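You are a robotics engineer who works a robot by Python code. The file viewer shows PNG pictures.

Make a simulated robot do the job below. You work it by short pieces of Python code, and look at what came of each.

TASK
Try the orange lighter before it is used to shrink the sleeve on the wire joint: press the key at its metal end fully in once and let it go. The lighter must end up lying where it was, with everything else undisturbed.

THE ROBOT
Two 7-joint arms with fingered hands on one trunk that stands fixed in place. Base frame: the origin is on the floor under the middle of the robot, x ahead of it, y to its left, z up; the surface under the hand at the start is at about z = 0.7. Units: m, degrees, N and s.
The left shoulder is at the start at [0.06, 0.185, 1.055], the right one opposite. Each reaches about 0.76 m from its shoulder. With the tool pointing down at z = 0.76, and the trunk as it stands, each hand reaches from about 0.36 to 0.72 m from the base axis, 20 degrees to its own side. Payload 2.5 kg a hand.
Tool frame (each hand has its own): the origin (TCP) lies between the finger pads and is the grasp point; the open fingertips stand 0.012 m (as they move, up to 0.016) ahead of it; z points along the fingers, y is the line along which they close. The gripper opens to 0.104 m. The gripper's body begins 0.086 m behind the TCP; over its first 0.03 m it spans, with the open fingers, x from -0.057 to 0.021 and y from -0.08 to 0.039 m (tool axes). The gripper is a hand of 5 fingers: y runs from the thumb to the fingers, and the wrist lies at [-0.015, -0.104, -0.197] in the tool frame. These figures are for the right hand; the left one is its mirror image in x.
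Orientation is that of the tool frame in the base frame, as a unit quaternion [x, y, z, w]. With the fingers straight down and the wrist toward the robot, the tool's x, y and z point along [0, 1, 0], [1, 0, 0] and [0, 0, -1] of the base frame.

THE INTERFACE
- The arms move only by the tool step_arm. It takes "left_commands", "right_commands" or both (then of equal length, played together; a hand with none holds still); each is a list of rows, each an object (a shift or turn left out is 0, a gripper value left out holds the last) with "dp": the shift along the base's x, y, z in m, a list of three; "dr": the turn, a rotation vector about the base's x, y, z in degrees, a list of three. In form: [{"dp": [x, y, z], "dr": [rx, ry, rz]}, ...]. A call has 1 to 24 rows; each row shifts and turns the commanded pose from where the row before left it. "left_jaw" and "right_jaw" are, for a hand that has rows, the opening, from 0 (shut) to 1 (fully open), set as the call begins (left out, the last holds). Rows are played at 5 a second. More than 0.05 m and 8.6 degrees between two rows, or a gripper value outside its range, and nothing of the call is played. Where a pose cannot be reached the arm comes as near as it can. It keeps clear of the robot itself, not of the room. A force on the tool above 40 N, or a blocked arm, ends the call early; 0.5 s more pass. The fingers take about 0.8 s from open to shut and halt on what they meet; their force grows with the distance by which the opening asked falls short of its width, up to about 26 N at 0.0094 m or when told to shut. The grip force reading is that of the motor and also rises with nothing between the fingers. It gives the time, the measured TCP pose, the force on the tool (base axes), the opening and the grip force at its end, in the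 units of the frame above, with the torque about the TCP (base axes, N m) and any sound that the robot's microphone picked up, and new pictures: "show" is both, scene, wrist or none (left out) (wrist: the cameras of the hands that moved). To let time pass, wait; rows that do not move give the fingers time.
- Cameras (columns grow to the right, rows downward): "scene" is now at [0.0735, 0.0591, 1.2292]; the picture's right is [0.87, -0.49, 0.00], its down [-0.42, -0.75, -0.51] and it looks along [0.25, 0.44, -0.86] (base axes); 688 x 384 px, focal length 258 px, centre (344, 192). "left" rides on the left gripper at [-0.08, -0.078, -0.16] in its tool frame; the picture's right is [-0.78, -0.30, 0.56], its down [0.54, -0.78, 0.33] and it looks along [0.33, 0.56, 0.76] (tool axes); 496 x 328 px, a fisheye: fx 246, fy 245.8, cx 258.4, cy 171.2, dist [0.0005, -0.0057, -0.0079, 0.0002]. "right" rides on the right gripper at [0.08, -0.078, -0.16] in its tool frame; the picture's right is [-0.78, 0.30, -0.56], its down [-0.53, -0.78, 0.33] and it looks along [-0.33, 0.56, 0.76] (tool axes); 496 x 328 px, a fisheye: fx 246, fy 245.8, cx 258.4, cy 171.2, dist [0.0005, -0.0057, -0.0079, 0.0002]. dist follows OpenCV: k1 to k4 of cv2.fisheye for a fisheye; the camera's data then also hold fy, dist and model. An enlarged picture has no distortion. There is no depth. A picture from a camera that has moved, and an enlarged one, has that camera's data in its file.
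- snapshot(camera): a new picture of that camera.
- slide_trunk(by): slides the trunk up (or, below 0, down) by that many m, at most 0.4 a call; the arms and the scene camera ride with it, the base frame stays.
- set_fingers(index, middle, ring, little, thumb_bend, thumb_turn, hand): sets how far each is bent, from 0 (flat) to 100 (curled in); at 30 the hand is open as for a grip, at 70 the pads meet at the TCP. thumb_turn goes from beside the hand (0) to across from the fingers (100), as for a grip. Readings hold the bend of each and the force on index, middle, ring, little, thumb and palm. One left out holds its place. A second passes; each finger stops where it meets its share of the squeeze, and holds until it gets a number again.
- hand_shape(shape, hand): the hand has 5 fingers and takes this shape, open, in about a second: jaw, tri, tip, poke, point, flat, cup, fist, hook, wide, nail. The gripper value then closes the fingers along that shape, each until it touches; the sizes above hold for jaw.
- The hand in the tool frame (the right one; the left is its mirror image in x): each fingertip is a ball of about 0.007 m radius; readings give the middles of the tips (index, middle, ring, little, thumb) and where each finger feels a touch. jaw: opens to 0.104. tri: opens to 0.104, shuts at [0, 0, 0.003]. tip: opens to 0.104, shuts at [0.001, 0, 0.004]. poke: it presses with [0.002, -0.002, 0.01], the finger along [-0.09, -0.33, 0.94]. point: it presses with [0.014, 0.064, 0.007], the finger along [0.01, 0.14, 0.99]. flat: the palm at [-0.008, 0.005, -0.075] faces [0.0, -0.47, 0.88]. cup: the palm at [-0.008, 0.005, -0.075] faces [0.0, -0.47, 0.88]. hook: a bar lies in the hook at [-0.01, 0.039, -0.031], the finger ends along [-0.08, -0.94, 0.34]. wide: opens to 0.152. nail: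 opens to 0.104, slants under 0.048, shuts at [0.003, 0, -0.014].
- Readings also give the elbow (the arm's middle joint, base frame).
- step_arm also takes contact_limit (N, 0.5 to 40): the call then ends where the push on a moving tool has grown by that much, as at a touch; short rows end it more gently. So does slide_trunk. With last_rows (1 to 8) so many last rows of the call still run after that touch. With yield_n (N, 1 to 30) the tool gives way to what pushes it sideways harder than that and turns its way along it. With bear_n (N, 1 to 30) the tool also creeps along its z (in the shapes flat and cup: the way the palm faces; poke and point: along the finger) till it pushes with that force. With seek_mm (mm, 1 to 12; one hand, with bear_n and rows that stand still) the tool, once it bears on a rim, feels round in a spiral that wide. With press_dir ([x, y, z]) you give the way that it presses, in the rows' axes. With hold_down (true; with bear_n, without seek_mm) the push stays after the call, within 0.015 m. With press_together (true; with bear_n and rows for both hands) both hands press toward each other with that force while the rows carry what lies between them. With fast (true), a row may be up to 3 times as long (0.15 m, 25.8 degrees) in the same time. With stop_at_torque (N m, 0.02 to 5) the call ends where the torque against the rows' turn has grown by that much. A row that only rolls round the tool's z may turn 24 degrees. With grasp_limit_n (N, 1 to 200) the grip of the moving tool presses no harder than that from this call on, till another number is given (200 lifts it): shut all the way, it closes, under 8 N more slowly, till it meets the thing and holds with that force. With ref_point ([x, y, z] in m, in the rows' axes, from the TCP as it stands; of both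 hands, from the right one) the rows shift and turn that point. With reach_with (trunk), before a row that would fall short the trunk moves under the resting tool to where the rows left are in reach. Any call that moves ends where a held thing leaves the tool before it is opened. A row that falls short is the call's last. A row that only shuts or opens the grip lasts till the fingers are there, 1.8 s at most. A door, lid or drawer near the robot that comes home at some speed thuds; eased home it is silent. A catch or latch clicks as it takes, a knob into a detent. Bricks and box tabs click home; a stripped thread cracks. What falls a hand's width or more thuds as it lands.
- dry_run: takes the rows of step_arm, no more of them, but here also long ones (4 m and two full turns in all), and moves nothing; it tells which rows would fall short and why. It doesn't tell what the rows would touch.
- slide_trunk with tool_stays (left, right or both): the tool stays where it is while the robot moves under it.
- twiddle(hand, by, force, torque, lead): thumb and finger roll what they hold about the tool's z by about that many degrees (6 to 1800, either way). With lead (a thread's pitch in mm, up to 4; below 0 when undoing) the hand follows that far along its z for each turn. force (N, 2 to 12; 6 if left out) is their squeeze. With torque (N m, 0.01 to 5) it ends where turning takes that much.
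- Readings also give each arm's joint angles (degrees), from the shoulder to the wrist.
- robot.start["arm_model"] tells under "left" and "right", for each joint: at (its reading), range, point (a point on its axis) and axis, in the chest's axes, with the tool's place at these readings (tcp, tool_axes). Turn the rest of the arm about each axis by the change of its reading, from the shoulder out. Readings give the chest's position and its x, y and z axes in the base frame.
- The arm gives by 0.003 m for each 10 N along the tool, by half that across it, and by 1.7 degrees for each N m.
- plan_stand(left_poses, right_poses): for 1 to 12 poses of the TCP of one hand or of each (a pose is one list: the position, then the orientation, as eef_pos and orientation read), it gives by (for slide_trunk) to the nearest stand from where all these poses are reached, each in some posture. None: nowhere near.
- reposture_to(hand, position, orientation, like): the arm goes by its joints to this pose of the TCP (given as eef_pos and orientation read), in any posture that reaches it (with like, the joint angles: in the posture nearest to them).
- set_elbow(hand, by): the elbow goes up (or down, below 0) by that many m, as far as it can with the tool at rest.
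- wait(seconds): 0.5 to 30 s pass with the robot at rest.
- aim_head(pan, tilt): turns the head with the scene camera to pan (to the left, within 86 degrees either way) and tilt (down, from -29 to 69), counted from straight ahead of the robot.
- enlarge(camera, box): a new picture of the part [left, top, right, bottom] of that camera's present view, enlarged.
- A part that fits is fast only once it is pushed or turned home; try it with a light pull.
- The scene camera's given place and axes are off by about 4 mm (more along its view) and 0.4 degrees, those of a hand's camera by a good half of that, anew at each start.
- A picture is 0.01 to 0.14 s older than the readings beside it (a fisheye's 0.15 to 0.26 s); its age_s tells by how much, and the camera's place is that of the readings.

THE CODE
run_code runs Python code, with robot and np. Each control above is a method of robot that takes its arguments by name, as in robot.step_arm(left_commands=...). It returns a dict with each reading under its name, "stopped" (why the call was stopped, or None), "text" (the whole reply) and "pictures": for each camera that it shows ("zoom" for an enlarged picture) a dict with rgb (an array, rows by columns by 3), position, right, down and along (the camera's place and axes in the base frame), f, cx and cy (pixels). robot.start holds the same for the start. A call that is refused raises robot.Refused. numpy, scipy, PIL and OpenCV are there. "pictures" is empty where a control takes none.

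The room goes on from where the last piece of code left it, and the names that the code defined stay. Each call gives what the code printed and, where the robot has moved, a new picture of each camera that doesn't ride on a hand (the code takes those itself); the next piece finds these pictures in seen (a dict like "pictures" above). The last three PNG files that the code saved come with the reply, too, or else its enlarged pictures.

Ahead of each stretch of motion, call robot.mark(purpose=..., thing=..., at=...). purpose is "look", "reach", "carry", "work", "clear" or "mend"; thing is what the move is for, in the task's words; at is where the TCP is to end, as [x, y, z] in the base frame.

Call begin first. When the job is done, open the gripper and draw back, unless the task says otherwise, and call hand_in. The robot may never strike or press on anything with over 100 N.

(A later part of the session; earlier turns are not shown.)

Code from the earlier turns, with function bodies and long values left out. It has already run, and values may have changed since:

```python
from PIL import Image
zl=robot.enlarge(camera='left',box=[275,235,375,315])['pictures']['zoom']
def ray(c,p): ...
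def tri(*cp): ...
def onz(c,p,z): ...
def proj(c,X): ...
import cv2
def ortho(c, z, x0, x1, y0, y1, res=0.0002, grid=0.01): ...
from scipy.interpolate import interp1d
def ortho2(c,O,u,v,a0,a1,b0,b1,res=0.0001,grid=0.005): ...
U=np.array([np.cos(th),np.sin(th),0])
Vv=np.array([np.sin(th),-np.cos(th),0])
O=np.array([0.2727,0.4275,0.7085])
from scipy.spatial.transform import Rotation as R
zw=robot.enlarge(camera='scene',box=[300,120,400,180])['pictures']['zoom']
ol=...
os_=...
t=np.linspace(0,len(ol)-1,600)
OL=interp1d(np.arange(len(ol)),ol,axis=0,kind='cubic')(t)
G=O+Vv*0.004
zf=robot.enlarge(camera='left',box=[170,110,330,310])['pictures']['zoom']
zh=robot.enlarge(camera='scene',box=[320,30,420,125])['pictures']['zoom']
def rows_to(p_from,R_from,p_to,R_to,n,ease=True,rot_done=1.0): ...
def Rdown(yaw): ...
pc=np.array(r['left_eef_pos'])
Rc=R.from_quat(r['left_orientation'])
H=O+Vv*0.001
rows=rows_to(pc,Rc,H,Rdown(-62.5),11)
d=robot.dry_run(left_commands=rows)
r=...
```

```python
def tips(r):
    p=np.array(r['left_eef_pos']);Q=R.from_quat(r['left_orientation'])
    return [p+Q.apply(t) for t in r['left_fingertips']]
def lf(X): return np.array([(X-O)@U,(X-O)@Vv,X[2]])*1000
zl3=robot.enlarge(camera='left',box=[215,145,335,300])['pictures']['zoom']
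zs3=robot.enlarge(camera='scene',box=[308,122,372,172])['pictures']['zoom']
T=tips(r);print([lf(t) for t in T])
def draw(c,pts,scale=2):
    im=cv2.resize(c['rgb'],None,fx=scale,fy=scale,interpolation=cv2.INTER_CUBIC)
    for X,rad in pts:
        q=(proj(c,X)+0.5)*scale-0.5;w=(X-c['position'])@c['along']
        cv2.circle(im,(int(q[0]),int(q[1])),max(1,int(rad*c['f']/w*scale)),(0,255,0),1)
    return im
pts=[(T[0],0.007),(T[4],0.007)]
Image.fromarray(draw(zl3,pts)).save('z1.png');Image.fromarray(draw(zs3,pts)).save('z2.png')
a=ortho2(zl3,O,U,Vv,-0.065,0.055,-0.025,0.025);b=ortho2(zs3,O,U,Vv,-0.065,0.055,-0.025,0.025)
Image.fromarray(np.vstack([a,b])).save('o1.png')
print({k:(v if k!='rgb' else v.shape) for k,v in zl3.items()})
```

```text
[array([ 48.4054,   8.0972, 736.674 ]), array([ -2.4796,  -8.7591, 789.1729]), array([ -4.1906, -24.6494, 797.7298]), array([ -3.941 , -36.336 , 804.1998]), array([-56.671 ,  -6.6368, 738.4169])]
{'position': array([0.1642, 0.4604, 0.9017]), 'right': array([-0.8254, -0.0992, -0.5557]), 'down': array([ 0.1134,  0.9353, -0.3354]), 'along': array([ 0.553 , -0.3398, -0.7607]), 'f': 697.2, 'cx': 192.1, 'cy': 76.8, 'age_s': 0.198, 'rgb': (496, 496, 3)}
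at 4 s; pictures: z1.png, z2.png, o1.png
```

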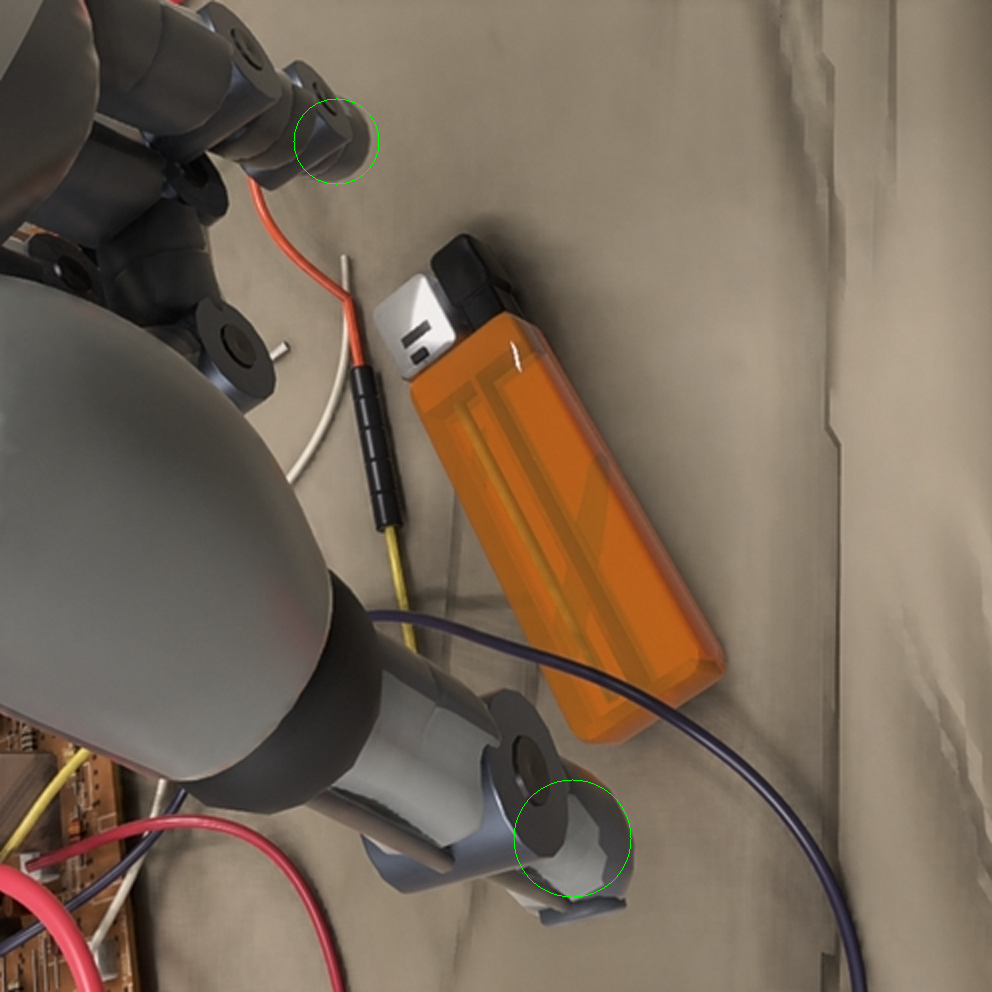

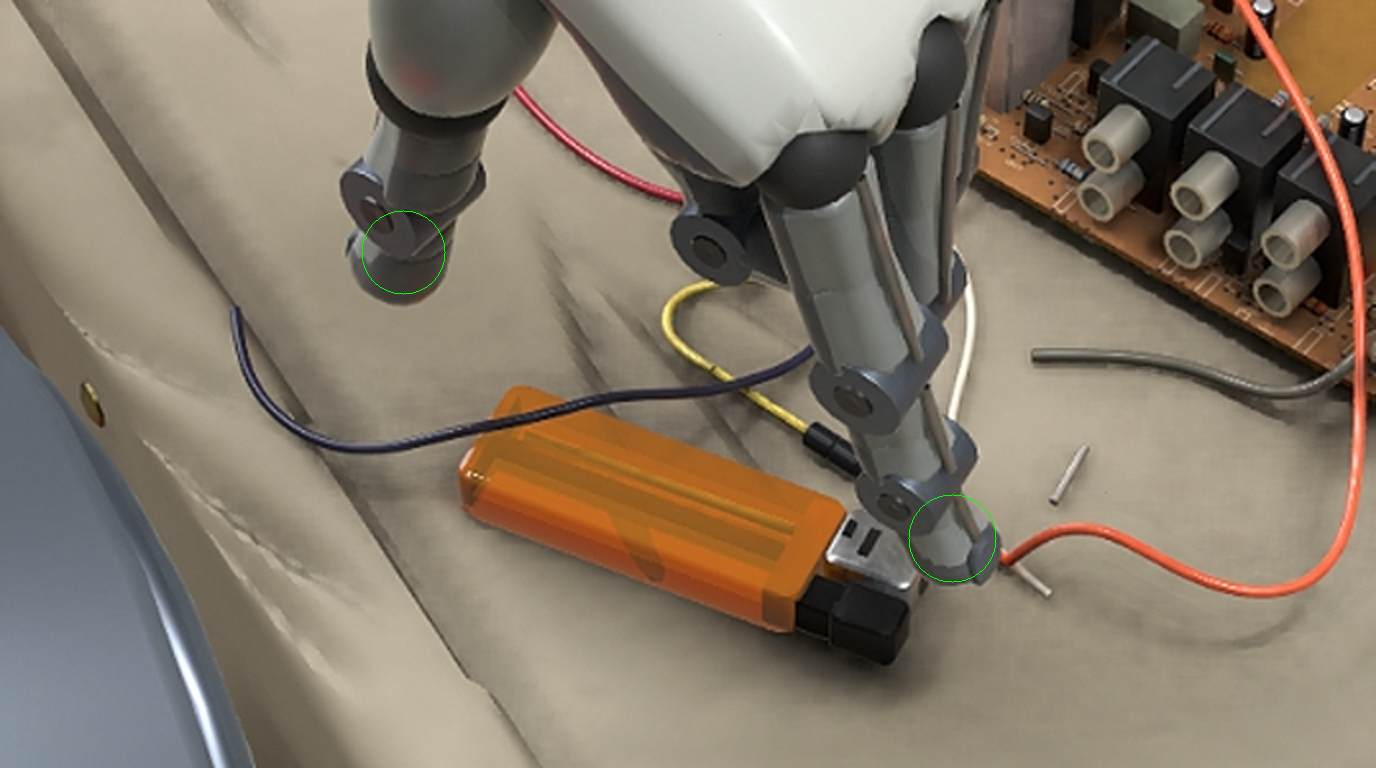

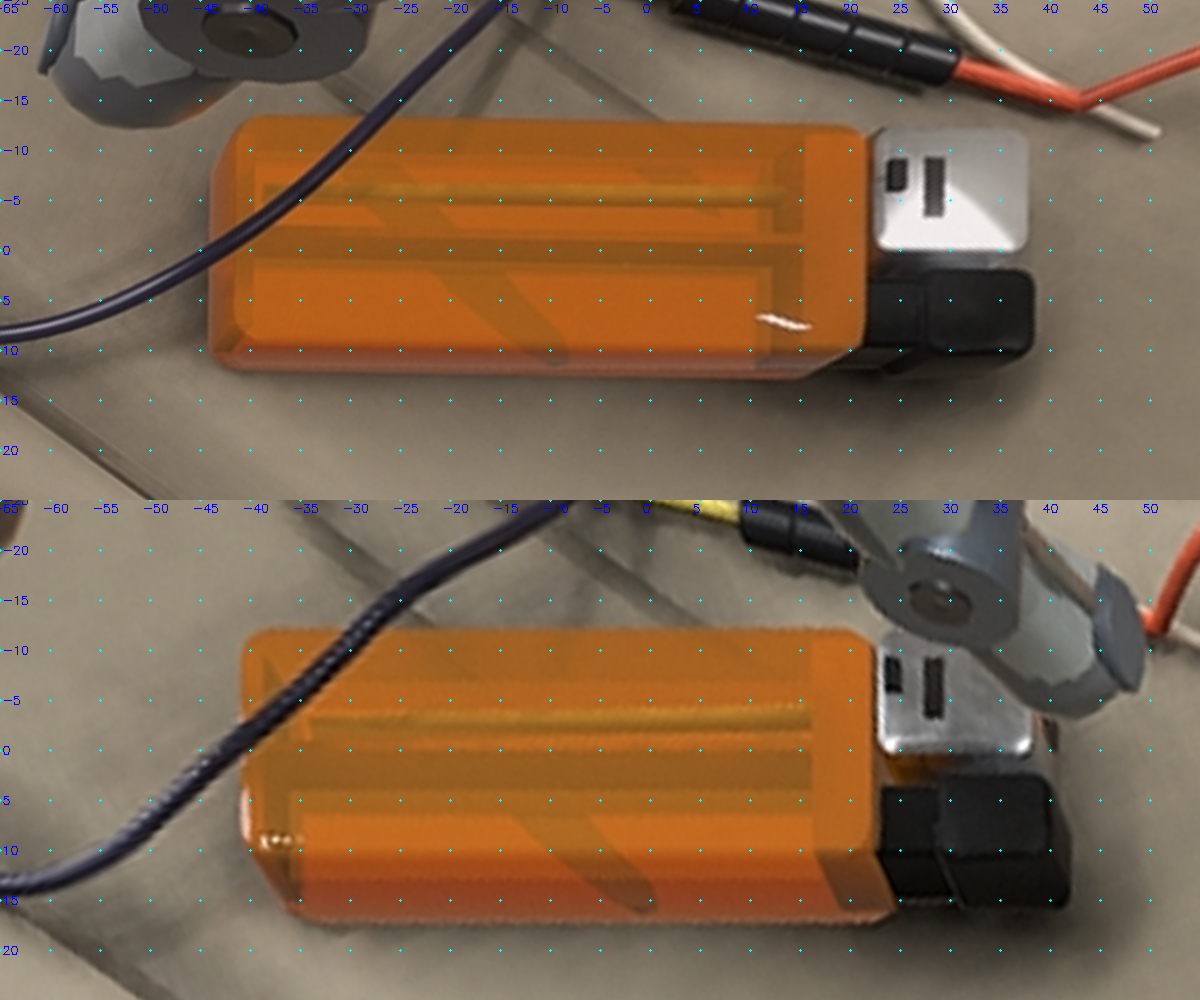

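```python
for k,(a,b) in {'idxDIP':((895,503),(322,97)),'idxPIP':((853,399),(246,46)),'thumbIP':((376,214),(530,769)),'midDIP':((707,249),(238,346)),'slot':((868,541),(416,333)),'sslot':((849,527),(420,354)),'white':((1050,595),(345,256)),'pin':((1086,449),(286,346))}.items():
    x,e=tri((zs3,np.array(a)/2-0.25),(zl3,np.array(b)/2-0.25));print(k,lf(x),np.round(e[0]*1000,2))
# hand camera only, two places
for k,(a,b) in {'slot':((231,143),(416,333)),'sslot':((223,152),(420,354)),'white':((250,57),(345,256)),'sl1':((157,160),(388,527))}.items():
    x,e=tri((zl,a),(zl3,np.array(b)/2-0.25));print(k,lf(x),np.round(e[0]*1000,2))
```

```text
idxDIP [ 42.4133  16.4235 752.8275] 0.97
idxPIP [ 36.1118  19.4925 777.2891] 1.0
thumbIP [-53.6548   3.5424 759.9017] 1.05
midDIP [  2.437   -0.798  773.8933] 1.09
slot [ 28.2589  -6.1192 708.8215] 0.04
sslot [ 24.3181  -7.0874 709.2831] 0.07
white [ 57.5679 -15.7914 698.7561] 0.28
pin [ 51.2542 -38.6473 702.0408] 5.23
slot [ 28.7896  -6.3206 707.9015] 0.11
sslot [ 24.7006  -7.1929 708.5607] 0.11
white [ 57.836  -16.0534 698.1674] 0.28
sl1 [  7.2867 -29.8348 700.1435] 0.58
at 4 s; pictures: none, as the robot has not moved
```

```python
D=U*0.003+np.array([0,0,-0.0303])
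robot.mark(purpose='reach',thing='orange lighter',at=[float(a) for a in np.array(r['left_eef_pos'])+D])
rows=[{'dp':[float(a) for a in U*0.002+[0,0,-0.008]]},{'dp':[float(a) for a in U*0.001+[0,0,-0.008]]},{'dp':[0,0,-0.008]},{'dp':[0,0,-0.004]},{'dp':[0,0,-0.0023]}]
r=robot.step_arm(left_commands=rows,contact_limit=3)
def rep(r):
    print(r['stopped']);print('\n'.join(l for l in r['text'].split('\n') if not l.startswith(('right','chest','trunk','head'))))
    T=tips(r);print('index',lf(T[0]),'thumb',lf(T[4]))
def look(r):
    global zl4,zs4
    zl4=robot.enlarge(camera='left',box=[215,145,335,300])['pictures']['zoom']
    zs4=robot.enlarge(camera='scene',box=[312,132,368,172])['pictures']['zoom']
    Image.fromarray(draw(zl4,[])).save('z1.png');Image.fromarray(draw(zs4,[])).save('z2.png')
    a=ortho2(zl4,O,U,Vv,-0.065,0.055,-0.025,0.025);b=ortho2(zs4,O,U,Vv,-0.065,0.055,-0.025,0.025)
    Image.fromarray(np.vstack([a,b])).save('o1.png')
rep(r);look(r)
```

```text
None
time: 5.2
left_eef_pos: [0.2736, 0.4254, 0.7117]
left_orientation: [0.971, 0.239, -0.001, 0.001]
left_ft_force: [0.0, -0.1, 0.9]
left_wrist_torque: [0.01, 0.0, 0.0]
left_width: 0.0955
left_grip_force: 0.1
left_shape: tip
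left_bend: [34.0, 93.0, 95.0, 96.0, 33.0, 97.0]
left_finger forces: [0.2, 0.0, 0.0, 0.0, 0.1, 0.0]
left_fingertips: [[-0.0005, 0.0496, 0.0052], [0.0093, -0.003, -0.0474], [0.0248, -0.0068, -0.056], [0.0364, -0.0081, -0.0625], [0.0001, -0.0565, 0.0033]]
left_joint angles: [-20.1, 47.2, 38.7, 87.4, 86.8, -96.2, -85.1]
left_elbow: [0.0144, 0.3928, 0.8872]
left joints allow a turn about the tool's z of: [120.0, -330.0]
index [ 51.3456   7.4963 706.5738] thumb [-53.7592  -7.0335 708.3171]
at 5 s; pictures: scene, z1.png, z2.png, o1.png
```

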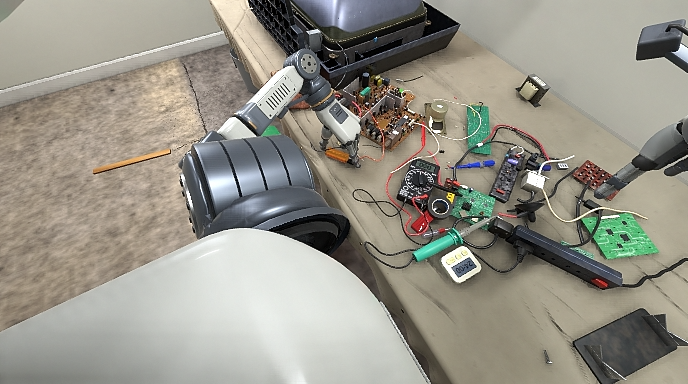

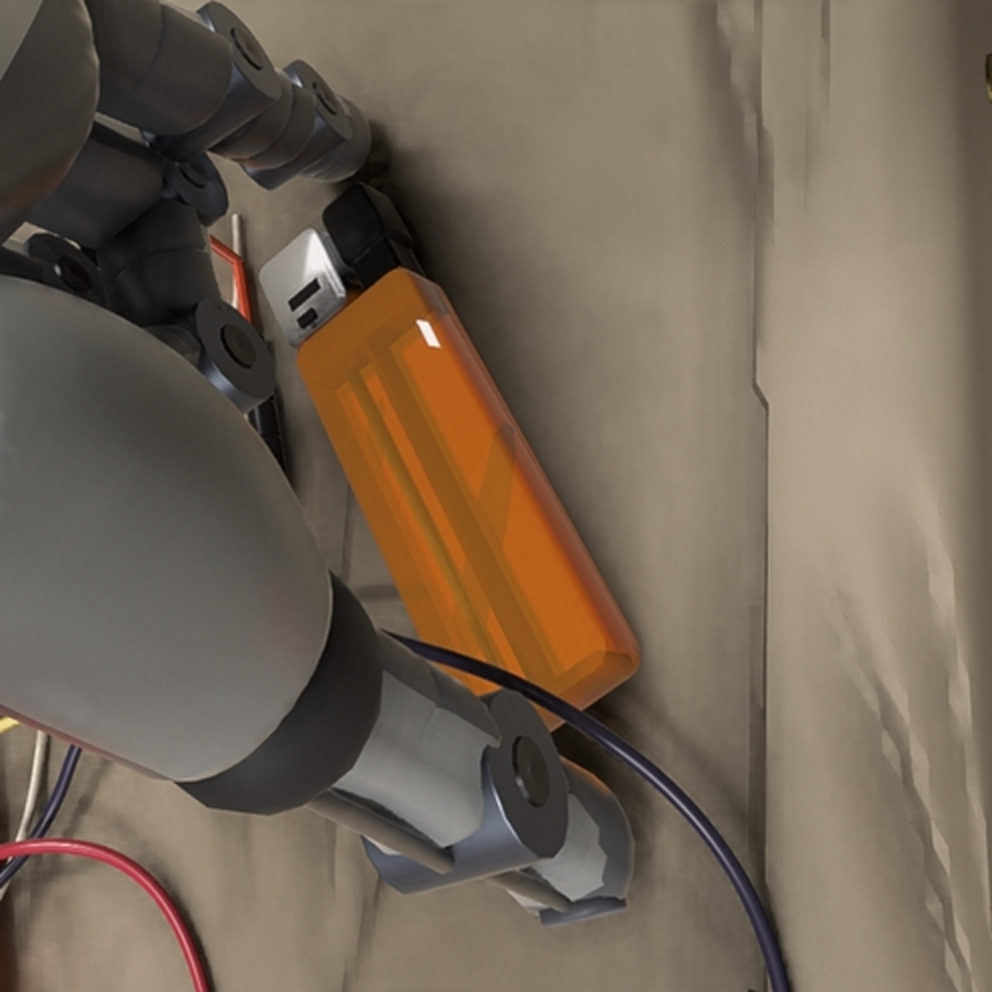

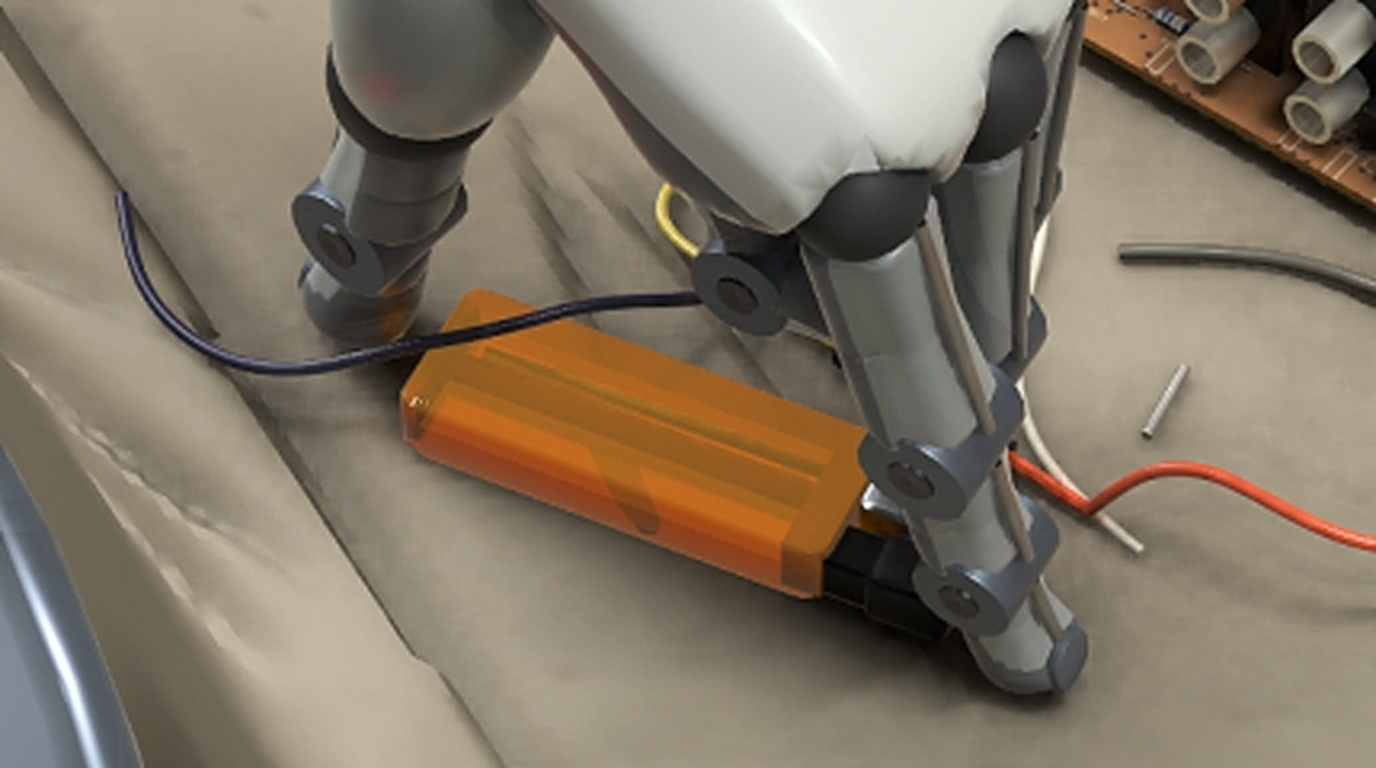

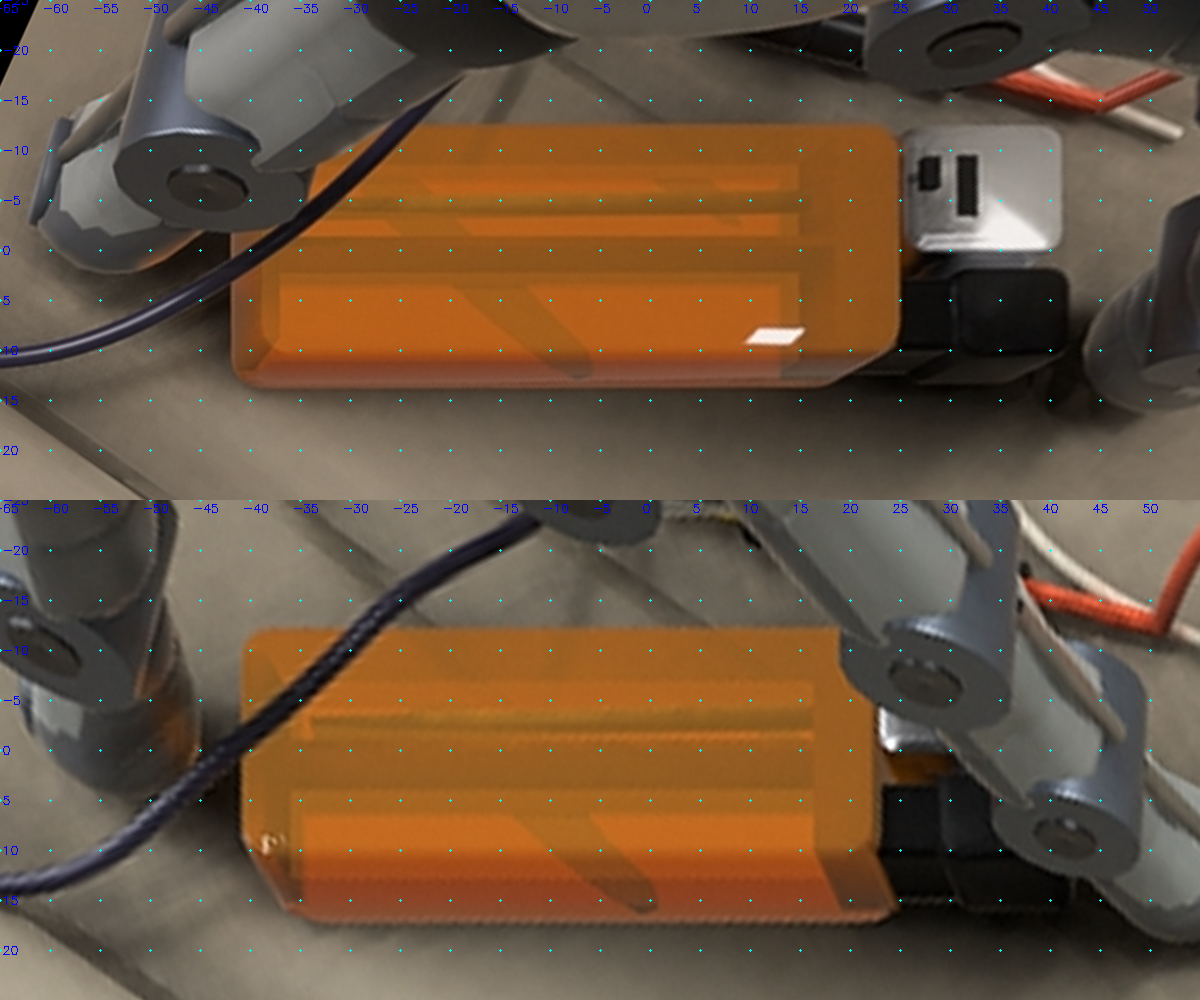

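```python
robot.mark(purpose='work',thing='key of the orange lighter',at=[0.2736,0.4254,0.7109])
r=robot.step_arm(left_commands=[{'dp':[0,0,-0.0008],'dr':[float(a) for a in Vv*0.65]},{'dp':[0,0,0]},{'dp':[0,0,0]},{'dp':[0,0,0]}],left_jaw=0,grasp_limit_n=3)
rep(r);look(r)
```

```text
None
time: 6.5
left_eef_pos: [0.2737, 0.4257, 0.7117]
left_orientation: [0.972, 0.236, 0.002, 0.003]
left_ft_force: [-0.2, 0.5, 2.0]
left_mean force: [0.01, 0.37, 1.61]
left_wrist_torque: [0.1, 0.08, 0.03]
left_width: 0.0889
left_grip_force: 3.6
left_shape: tip
left_bend: [35.0, 95.0, 97.0, 98.0, 39.0, 99.0]
left_finger forces: [0.8, 0.1, 0.1, 0.0, 3.0, 0.0]
left_fingertips: [[-0.0005, 0.0496, 0.0052], [0.0076, -0.0032, -0.051], [0.0256, -0.0074, -0.0596], [0.0361, -0.0087, -0.0648], [0.0001, -0.0473, 0.0029]]
left_touch: [[-0.0017, 0.0453, 0.0043], -, -, -, [-0.0033, -0.0497, 0.0092]]
left_joint angles: [-20.0, 47.2, 38.8, 87.1, 86.9, -96.3, -85.8]
left_elbow: [0.0144, 0.3928, 0.8872]
left joints allow a turn about the tool's z of: [120.0, -330.0]
index [ 51.1426   7.53   706.8348] thumb [-44.7679  -6.3889 708.48  ]
at 6 s; pictures: scene, z1.png, z2.png, o1.png
```

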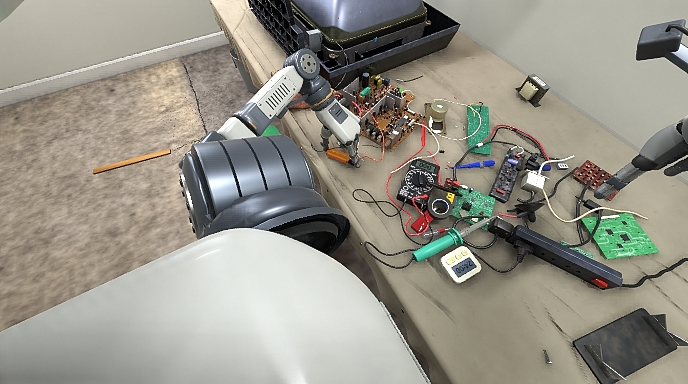

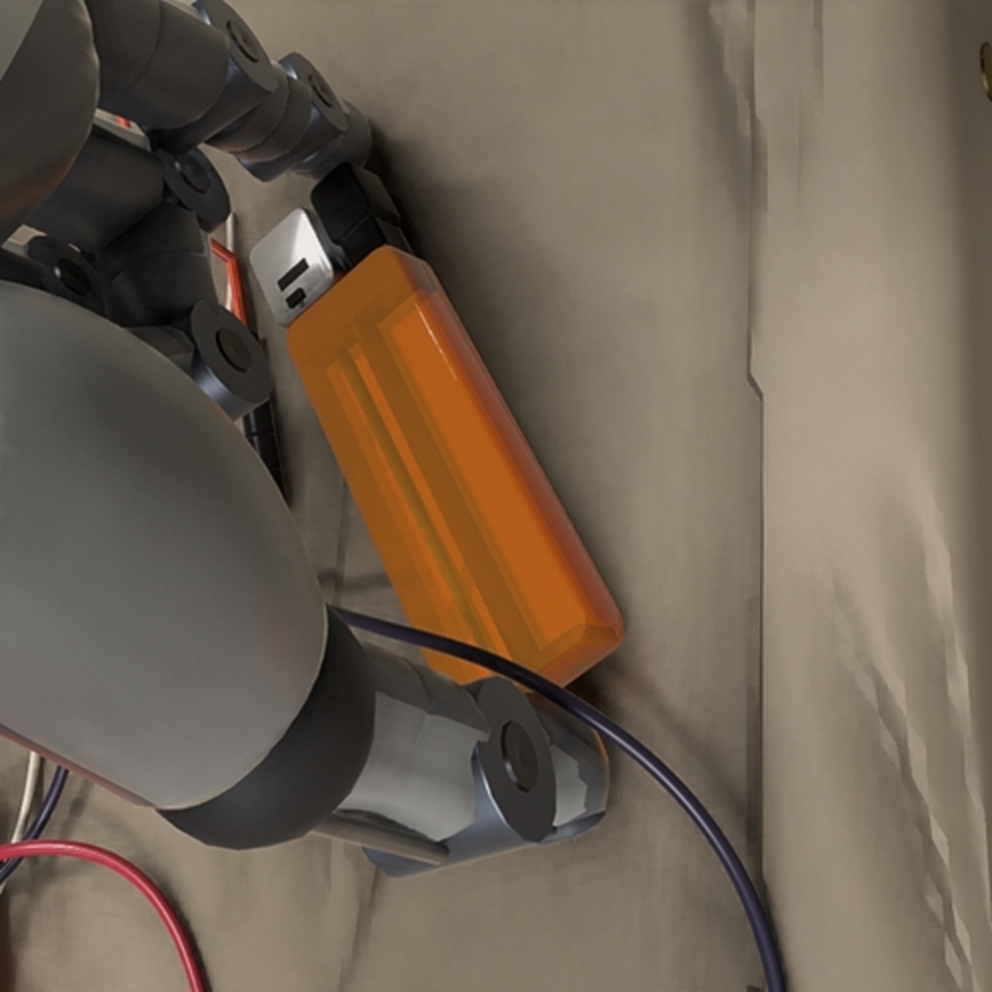

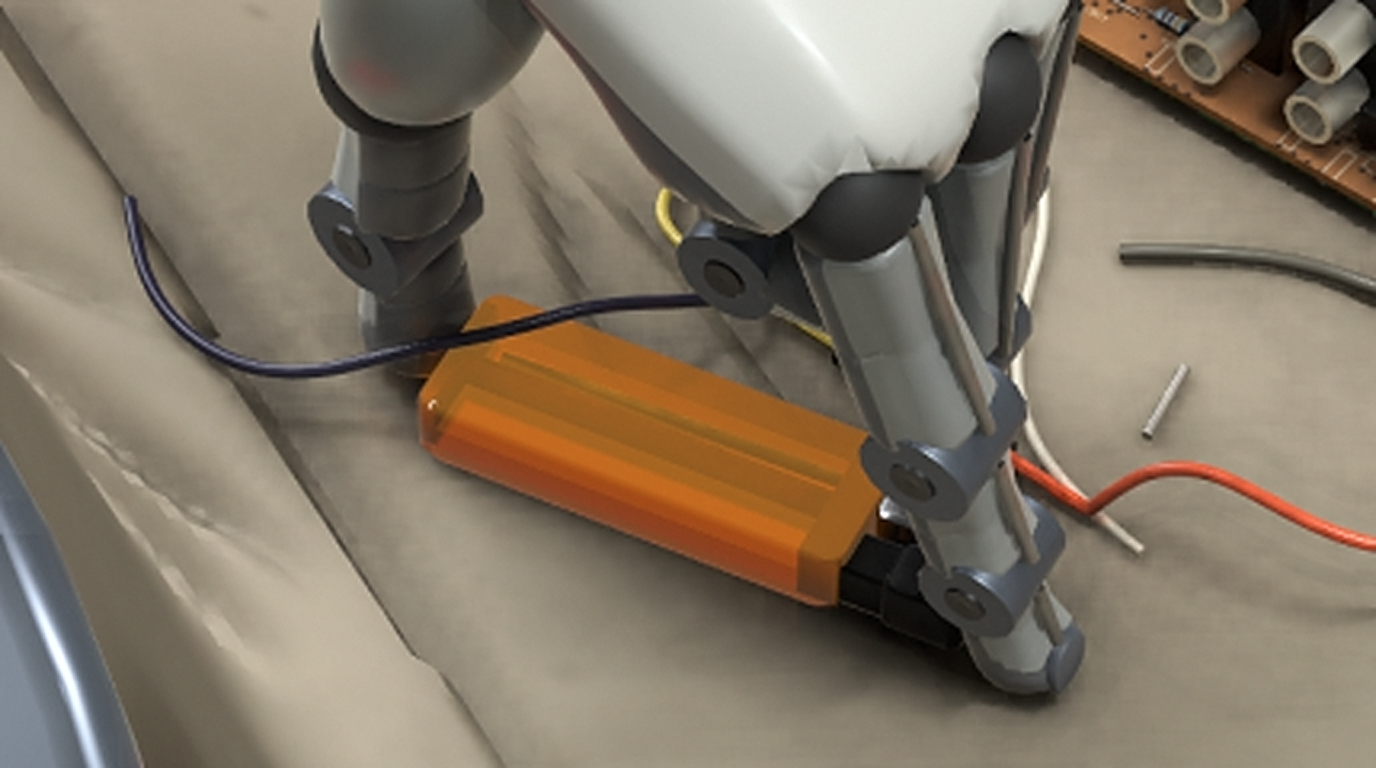

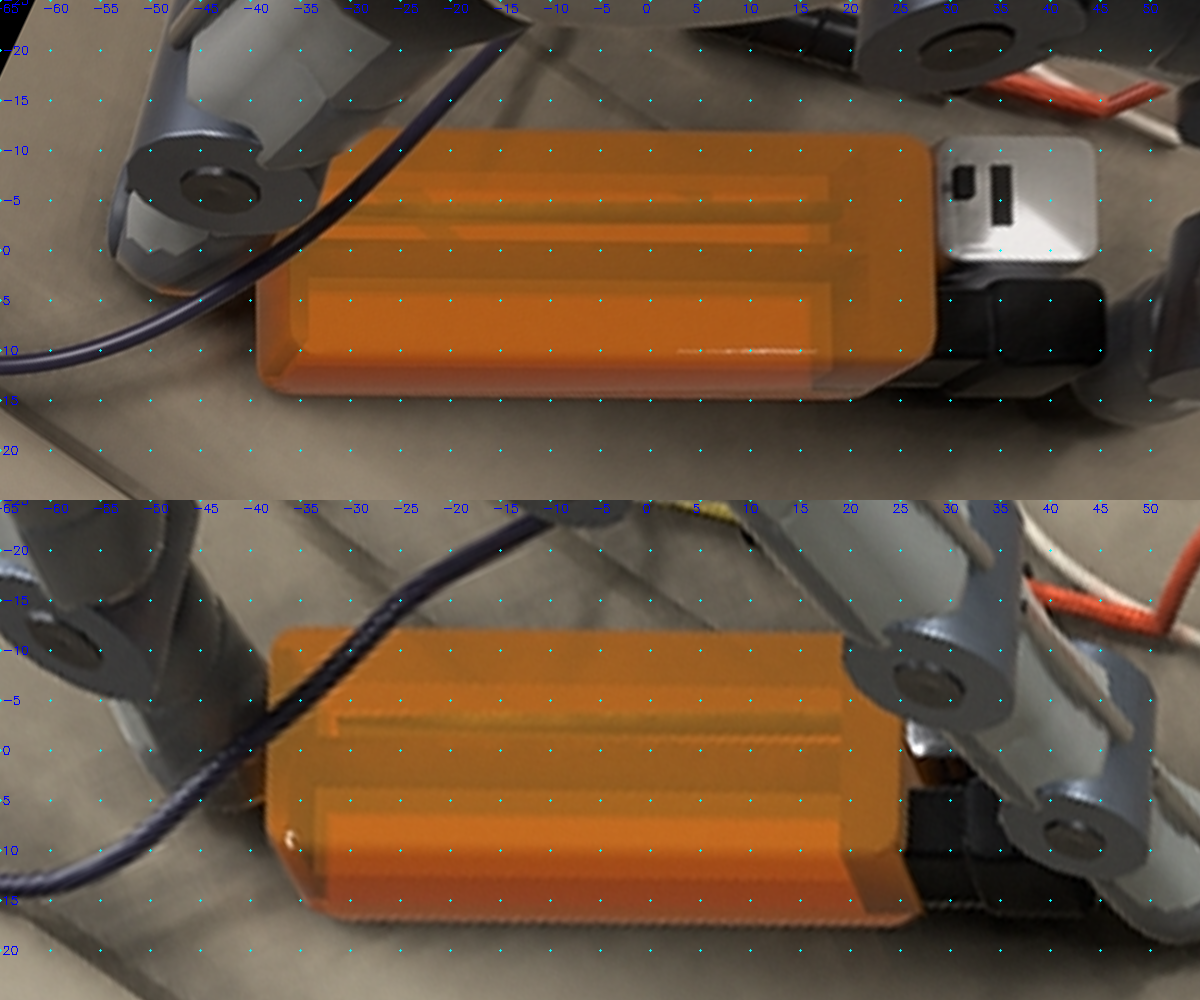

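```python
r=robot.step_arm(left_commands=[{'dp':[0,0,0.0007]},{'dp':[0,0,0]},{'dp':[0,0,0]}],left_jaw=0,grasp_limit_n=13)
rep(r);look(r)
```

```text
None
time: 7.4
left_eef_pos: [0.2736, 0.4256, 0.7122]
left_orientation: [0.972, 0.235, 0.002, 0.003]
left_ft_force: [0.3, 0.1, 2.4]
left_mean force: [-0.31, 0.21, 1.49]
left_wrist_torque: [0.07, 0.04, 0.01]
left_width: 0.0833
left_grip_force: 12.8
left_shape: tip
left_bend: [38.0, 100.0, 100.0, 100.0, 41.0, 99.0]
left_finger forces: [9.5, 0.1, 0.0, 0.0, 11.1, 0.0]
left_fingertips: [[0.0, 0.0455, 0.0048], [0.0078, -0.0033, -0.0569], [0.0252, -0.005, -0.064], [0.037, -0.0045, -0.0705], [0.0002, -0.0447, 0.0041]]
left_touch: [[-0.0006, 0.0416, 0.0023], -, -, -, [-0.0001, -0.0396, 0.0052]]
left_joint angles: [-20.0, 47.3, 38.8, 87.1, 87.1, -96.3, -85.8]
left_elbow: [0.0144, 0.3928, 0.8872]
left joints allow a turn about the tool's z of: [120.0, -330.0]
index [ 47.1595   6.6984 707.7082] thumb [-42.1339  -6.0787 707.7979]
at 7 s; pictures: scene, z1.png, z2.png, o1.png
```

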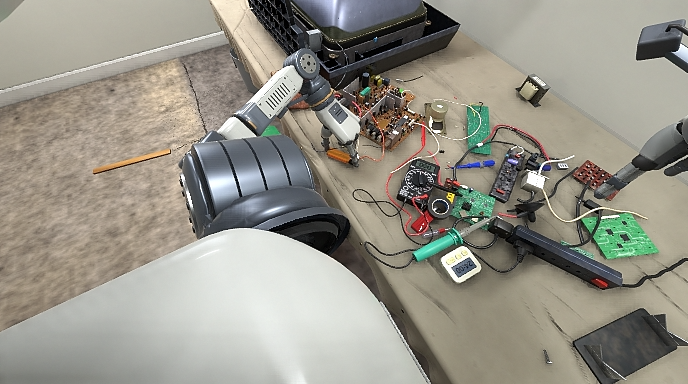

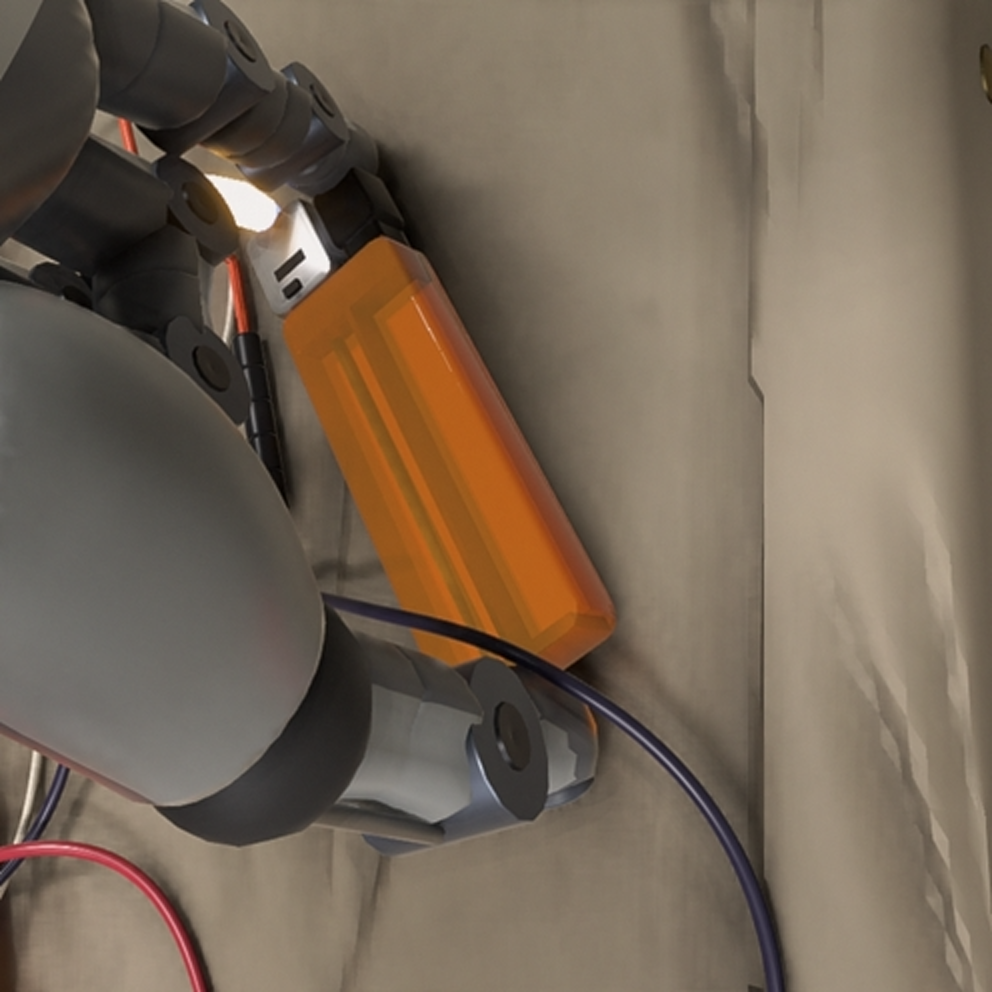

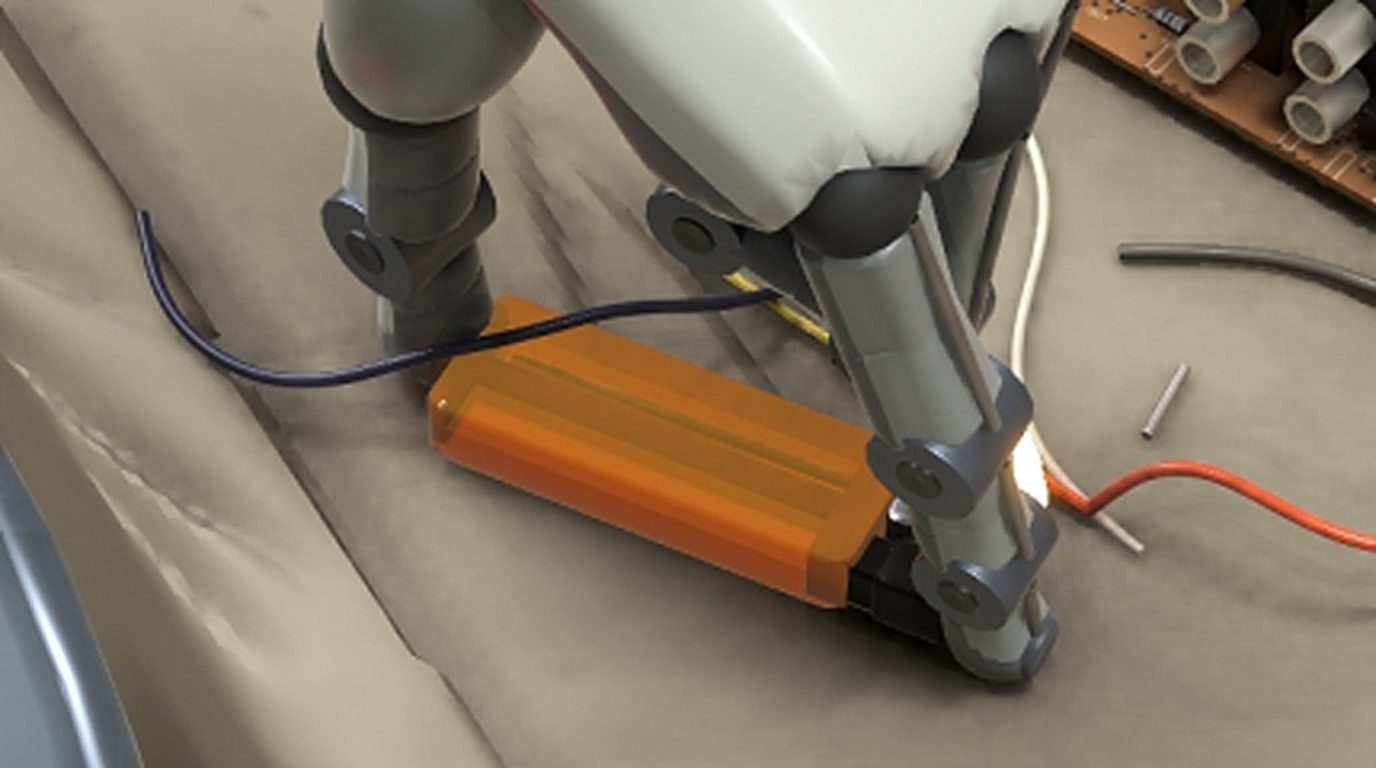

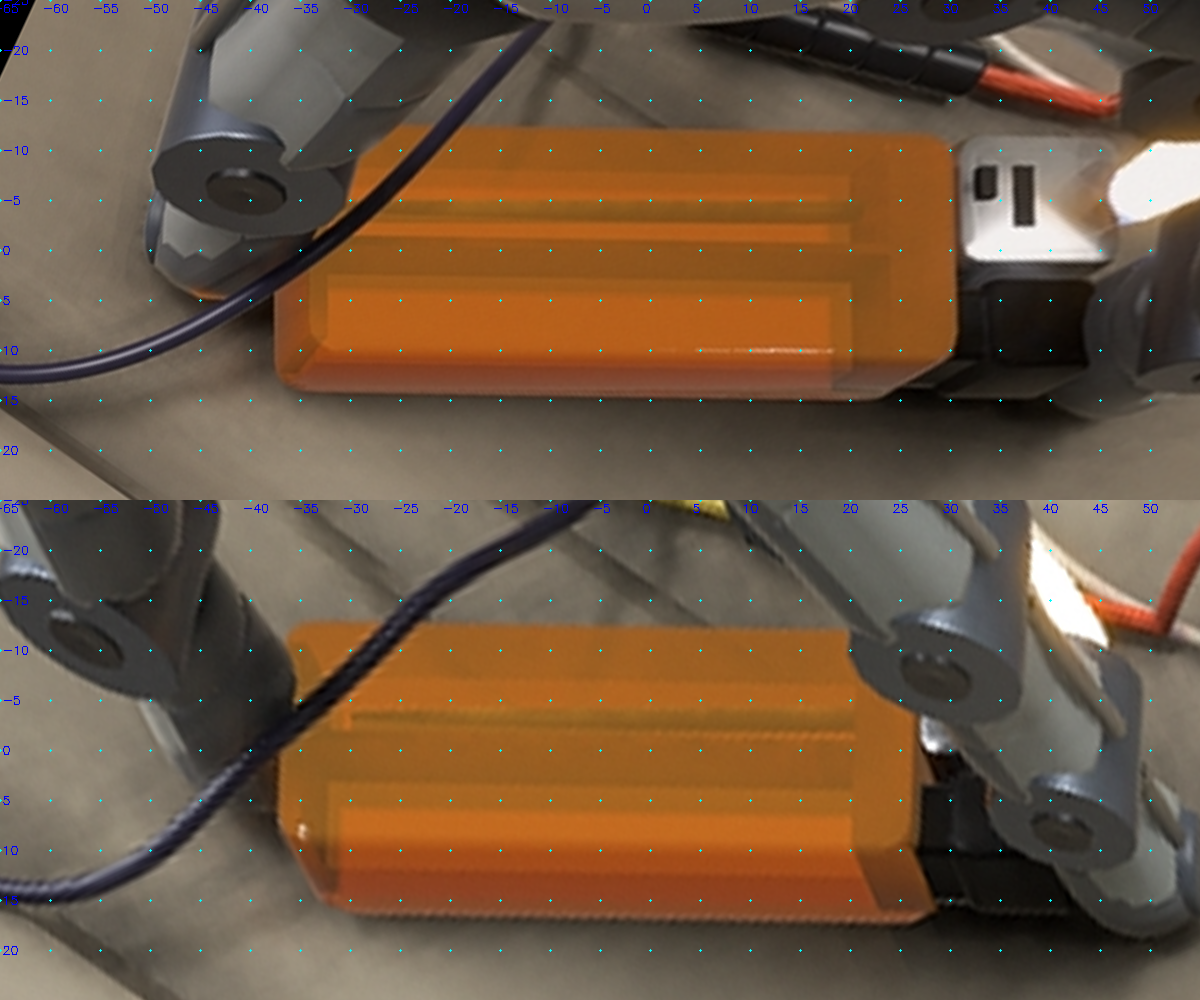

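```python
prevz=zl4
r=robot.step_arm(left_commands=[{'dp':[0,0,0]},{'dp':[0,0,0]}],left_jaw=0,grasp_limit_n=21)
rep(r)
zl4=robot.enlarge(camera='left',box=[215,145,335,300])['pictures']['zoom']
a=ortho2(prevz,O,U,Vv,0.015,0.06,-0.015,0.02,res=0.00006);b=ortho2(zl4,O,U,Vv,0.015,0.06,-0.015,0.02,res=0.00006)
im=np.vstack([a,b]);im=(255*(im/255.)**0.6).astype(np.uint8)
Image.fromarray(im).save('o1.png',compress_level=1)
```

```text
None
time: 8.3
left_eef_pos: [0.2736, 0.4257, 0.7122]
left_orientation: [0.972, 0.235, 0.002, 0.003]
left_ft_force: [-0.7, 0.5, 1.6]
left_mean force: [-0.13, 0.69, 1.69]
left_wrist_torque: [0.05, 0.08, -0.02]
left_width: 0.0775
left_grip_force: 21.4
left_shape: tip
left_bend: [40.0, 100.0, 100.0, 100.0, 45.0, 100.0]
left_finger forces: [18.0, 0.0, 0.0, 0.1, 19.5, 0.2]
left_fingertips: [[0.0, 0.0448, 0.0055], [0.0092, -0.002, -0.0591], [0.0248, -0.0037, -0.0665], [0.0367, -0.0043, -0.0709], [-0.0004, -0.0411, 0.0038]]
left_touch: [[-0.0007, 0.041, 0.0037], -, -, -, [0.0, -0.0362, 0.004]]
left_joint angles: [-20.0, 47.3, 38.8, 87.1, 87.0, -96.4, -85.8]
left_elbow: [0.0144, 0.3928, 0.8872]
left joints allow a turn about the tool's z of: [120.0, -330.0]
heard: click
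index [ 46.3895   6.5421 707.0035] thumb [-38.7367  -5.0397 708.1208]
at 8 s; pictures: scene, o1.png
```

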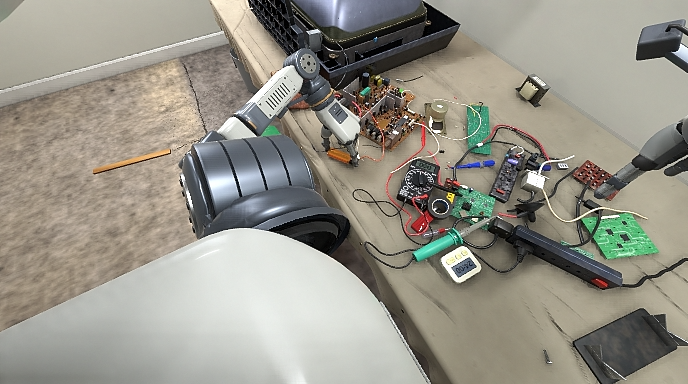

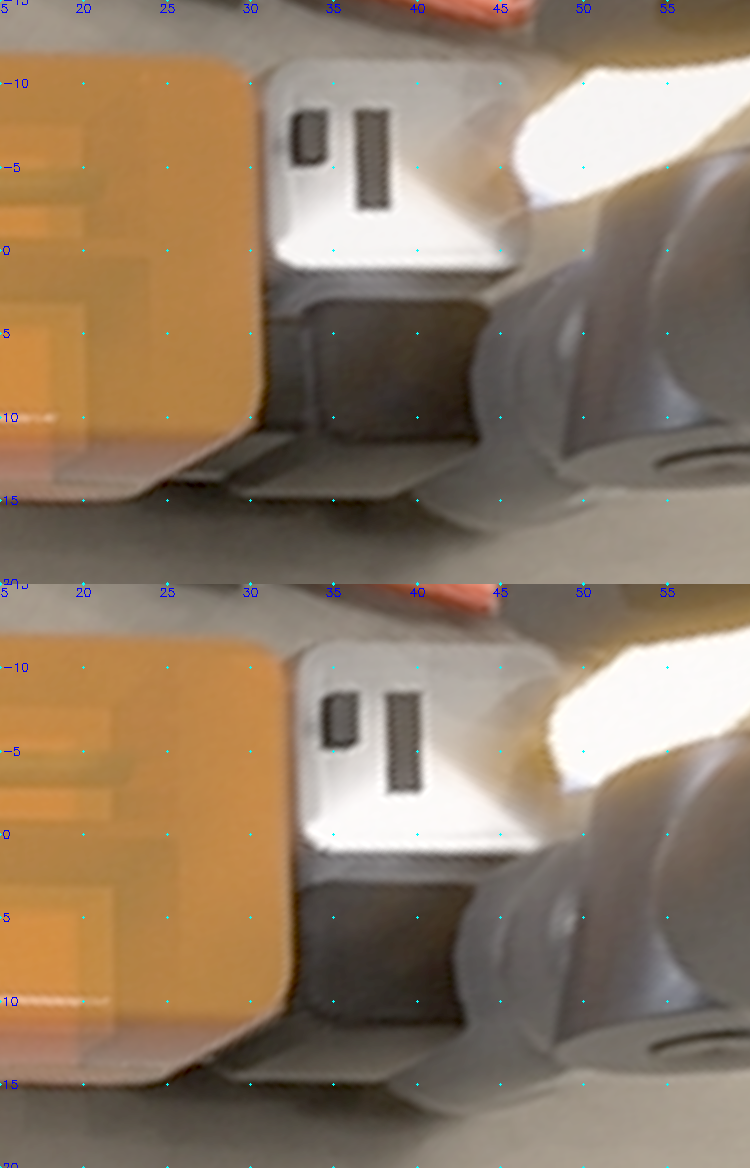

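```python
robot.mark(purpose='clear',thing='key of the orange lighter',at=[0.2725,0.4273,0.7125])
r=robot.step_arm(left_commands=[{'dp':[float(a) for a in -U*0.0015+[0,0,0.0005]]},{'dp':[0,0,0]},{'dp':[0,0,0]}],left_jaw=0.96)
rep(r);look(r)
```

```text
None
time: 9.4
left_eef_pos: [0.2728, 0.4245, 0.712]
left_orientation: [0.972, 0.235, 0.002, 0.004]
left_ft_force: [0.3, 0.2, 0.2]
left_mean force: [0.04, 0.16, 0.01]
left_wrist_torque: [-0.02, 0.01, 0.02]
left_width: 0.0987
left_grip_force: 0.0
left_shape: tip
left_bend: [33.0, 93.0, 95.0, 96.0, 31.0, 97.0]
left_finger forces: [0.0, 0.0, 0.1, 0.0, 0.0, 0.1]
left_fingertips: [[0.0005, 0.0529, 0.0034], [0.0091, -0.0038, -0.0479], [0.0247, -0.0078, -0.0568], [0.0369, -0.0086, -0.0618], [0.0001, -0.0584, 0.0025]]
left_joint angles: [-20.2, 47.2, 39.1, 87.0, 87.2, -96.5, -86.0]
left_elbow: [0.0133, 0.3916, 0.8849]
left joints allow a turn about the tool's z of: [120.0, -330.0]
index [ 54.9901   8.5277 709.0622] thumb [-55.2817  -6.5983 708.9913]
at 9 s; pictures: scene, z1.png, z2.png, o1.png
```

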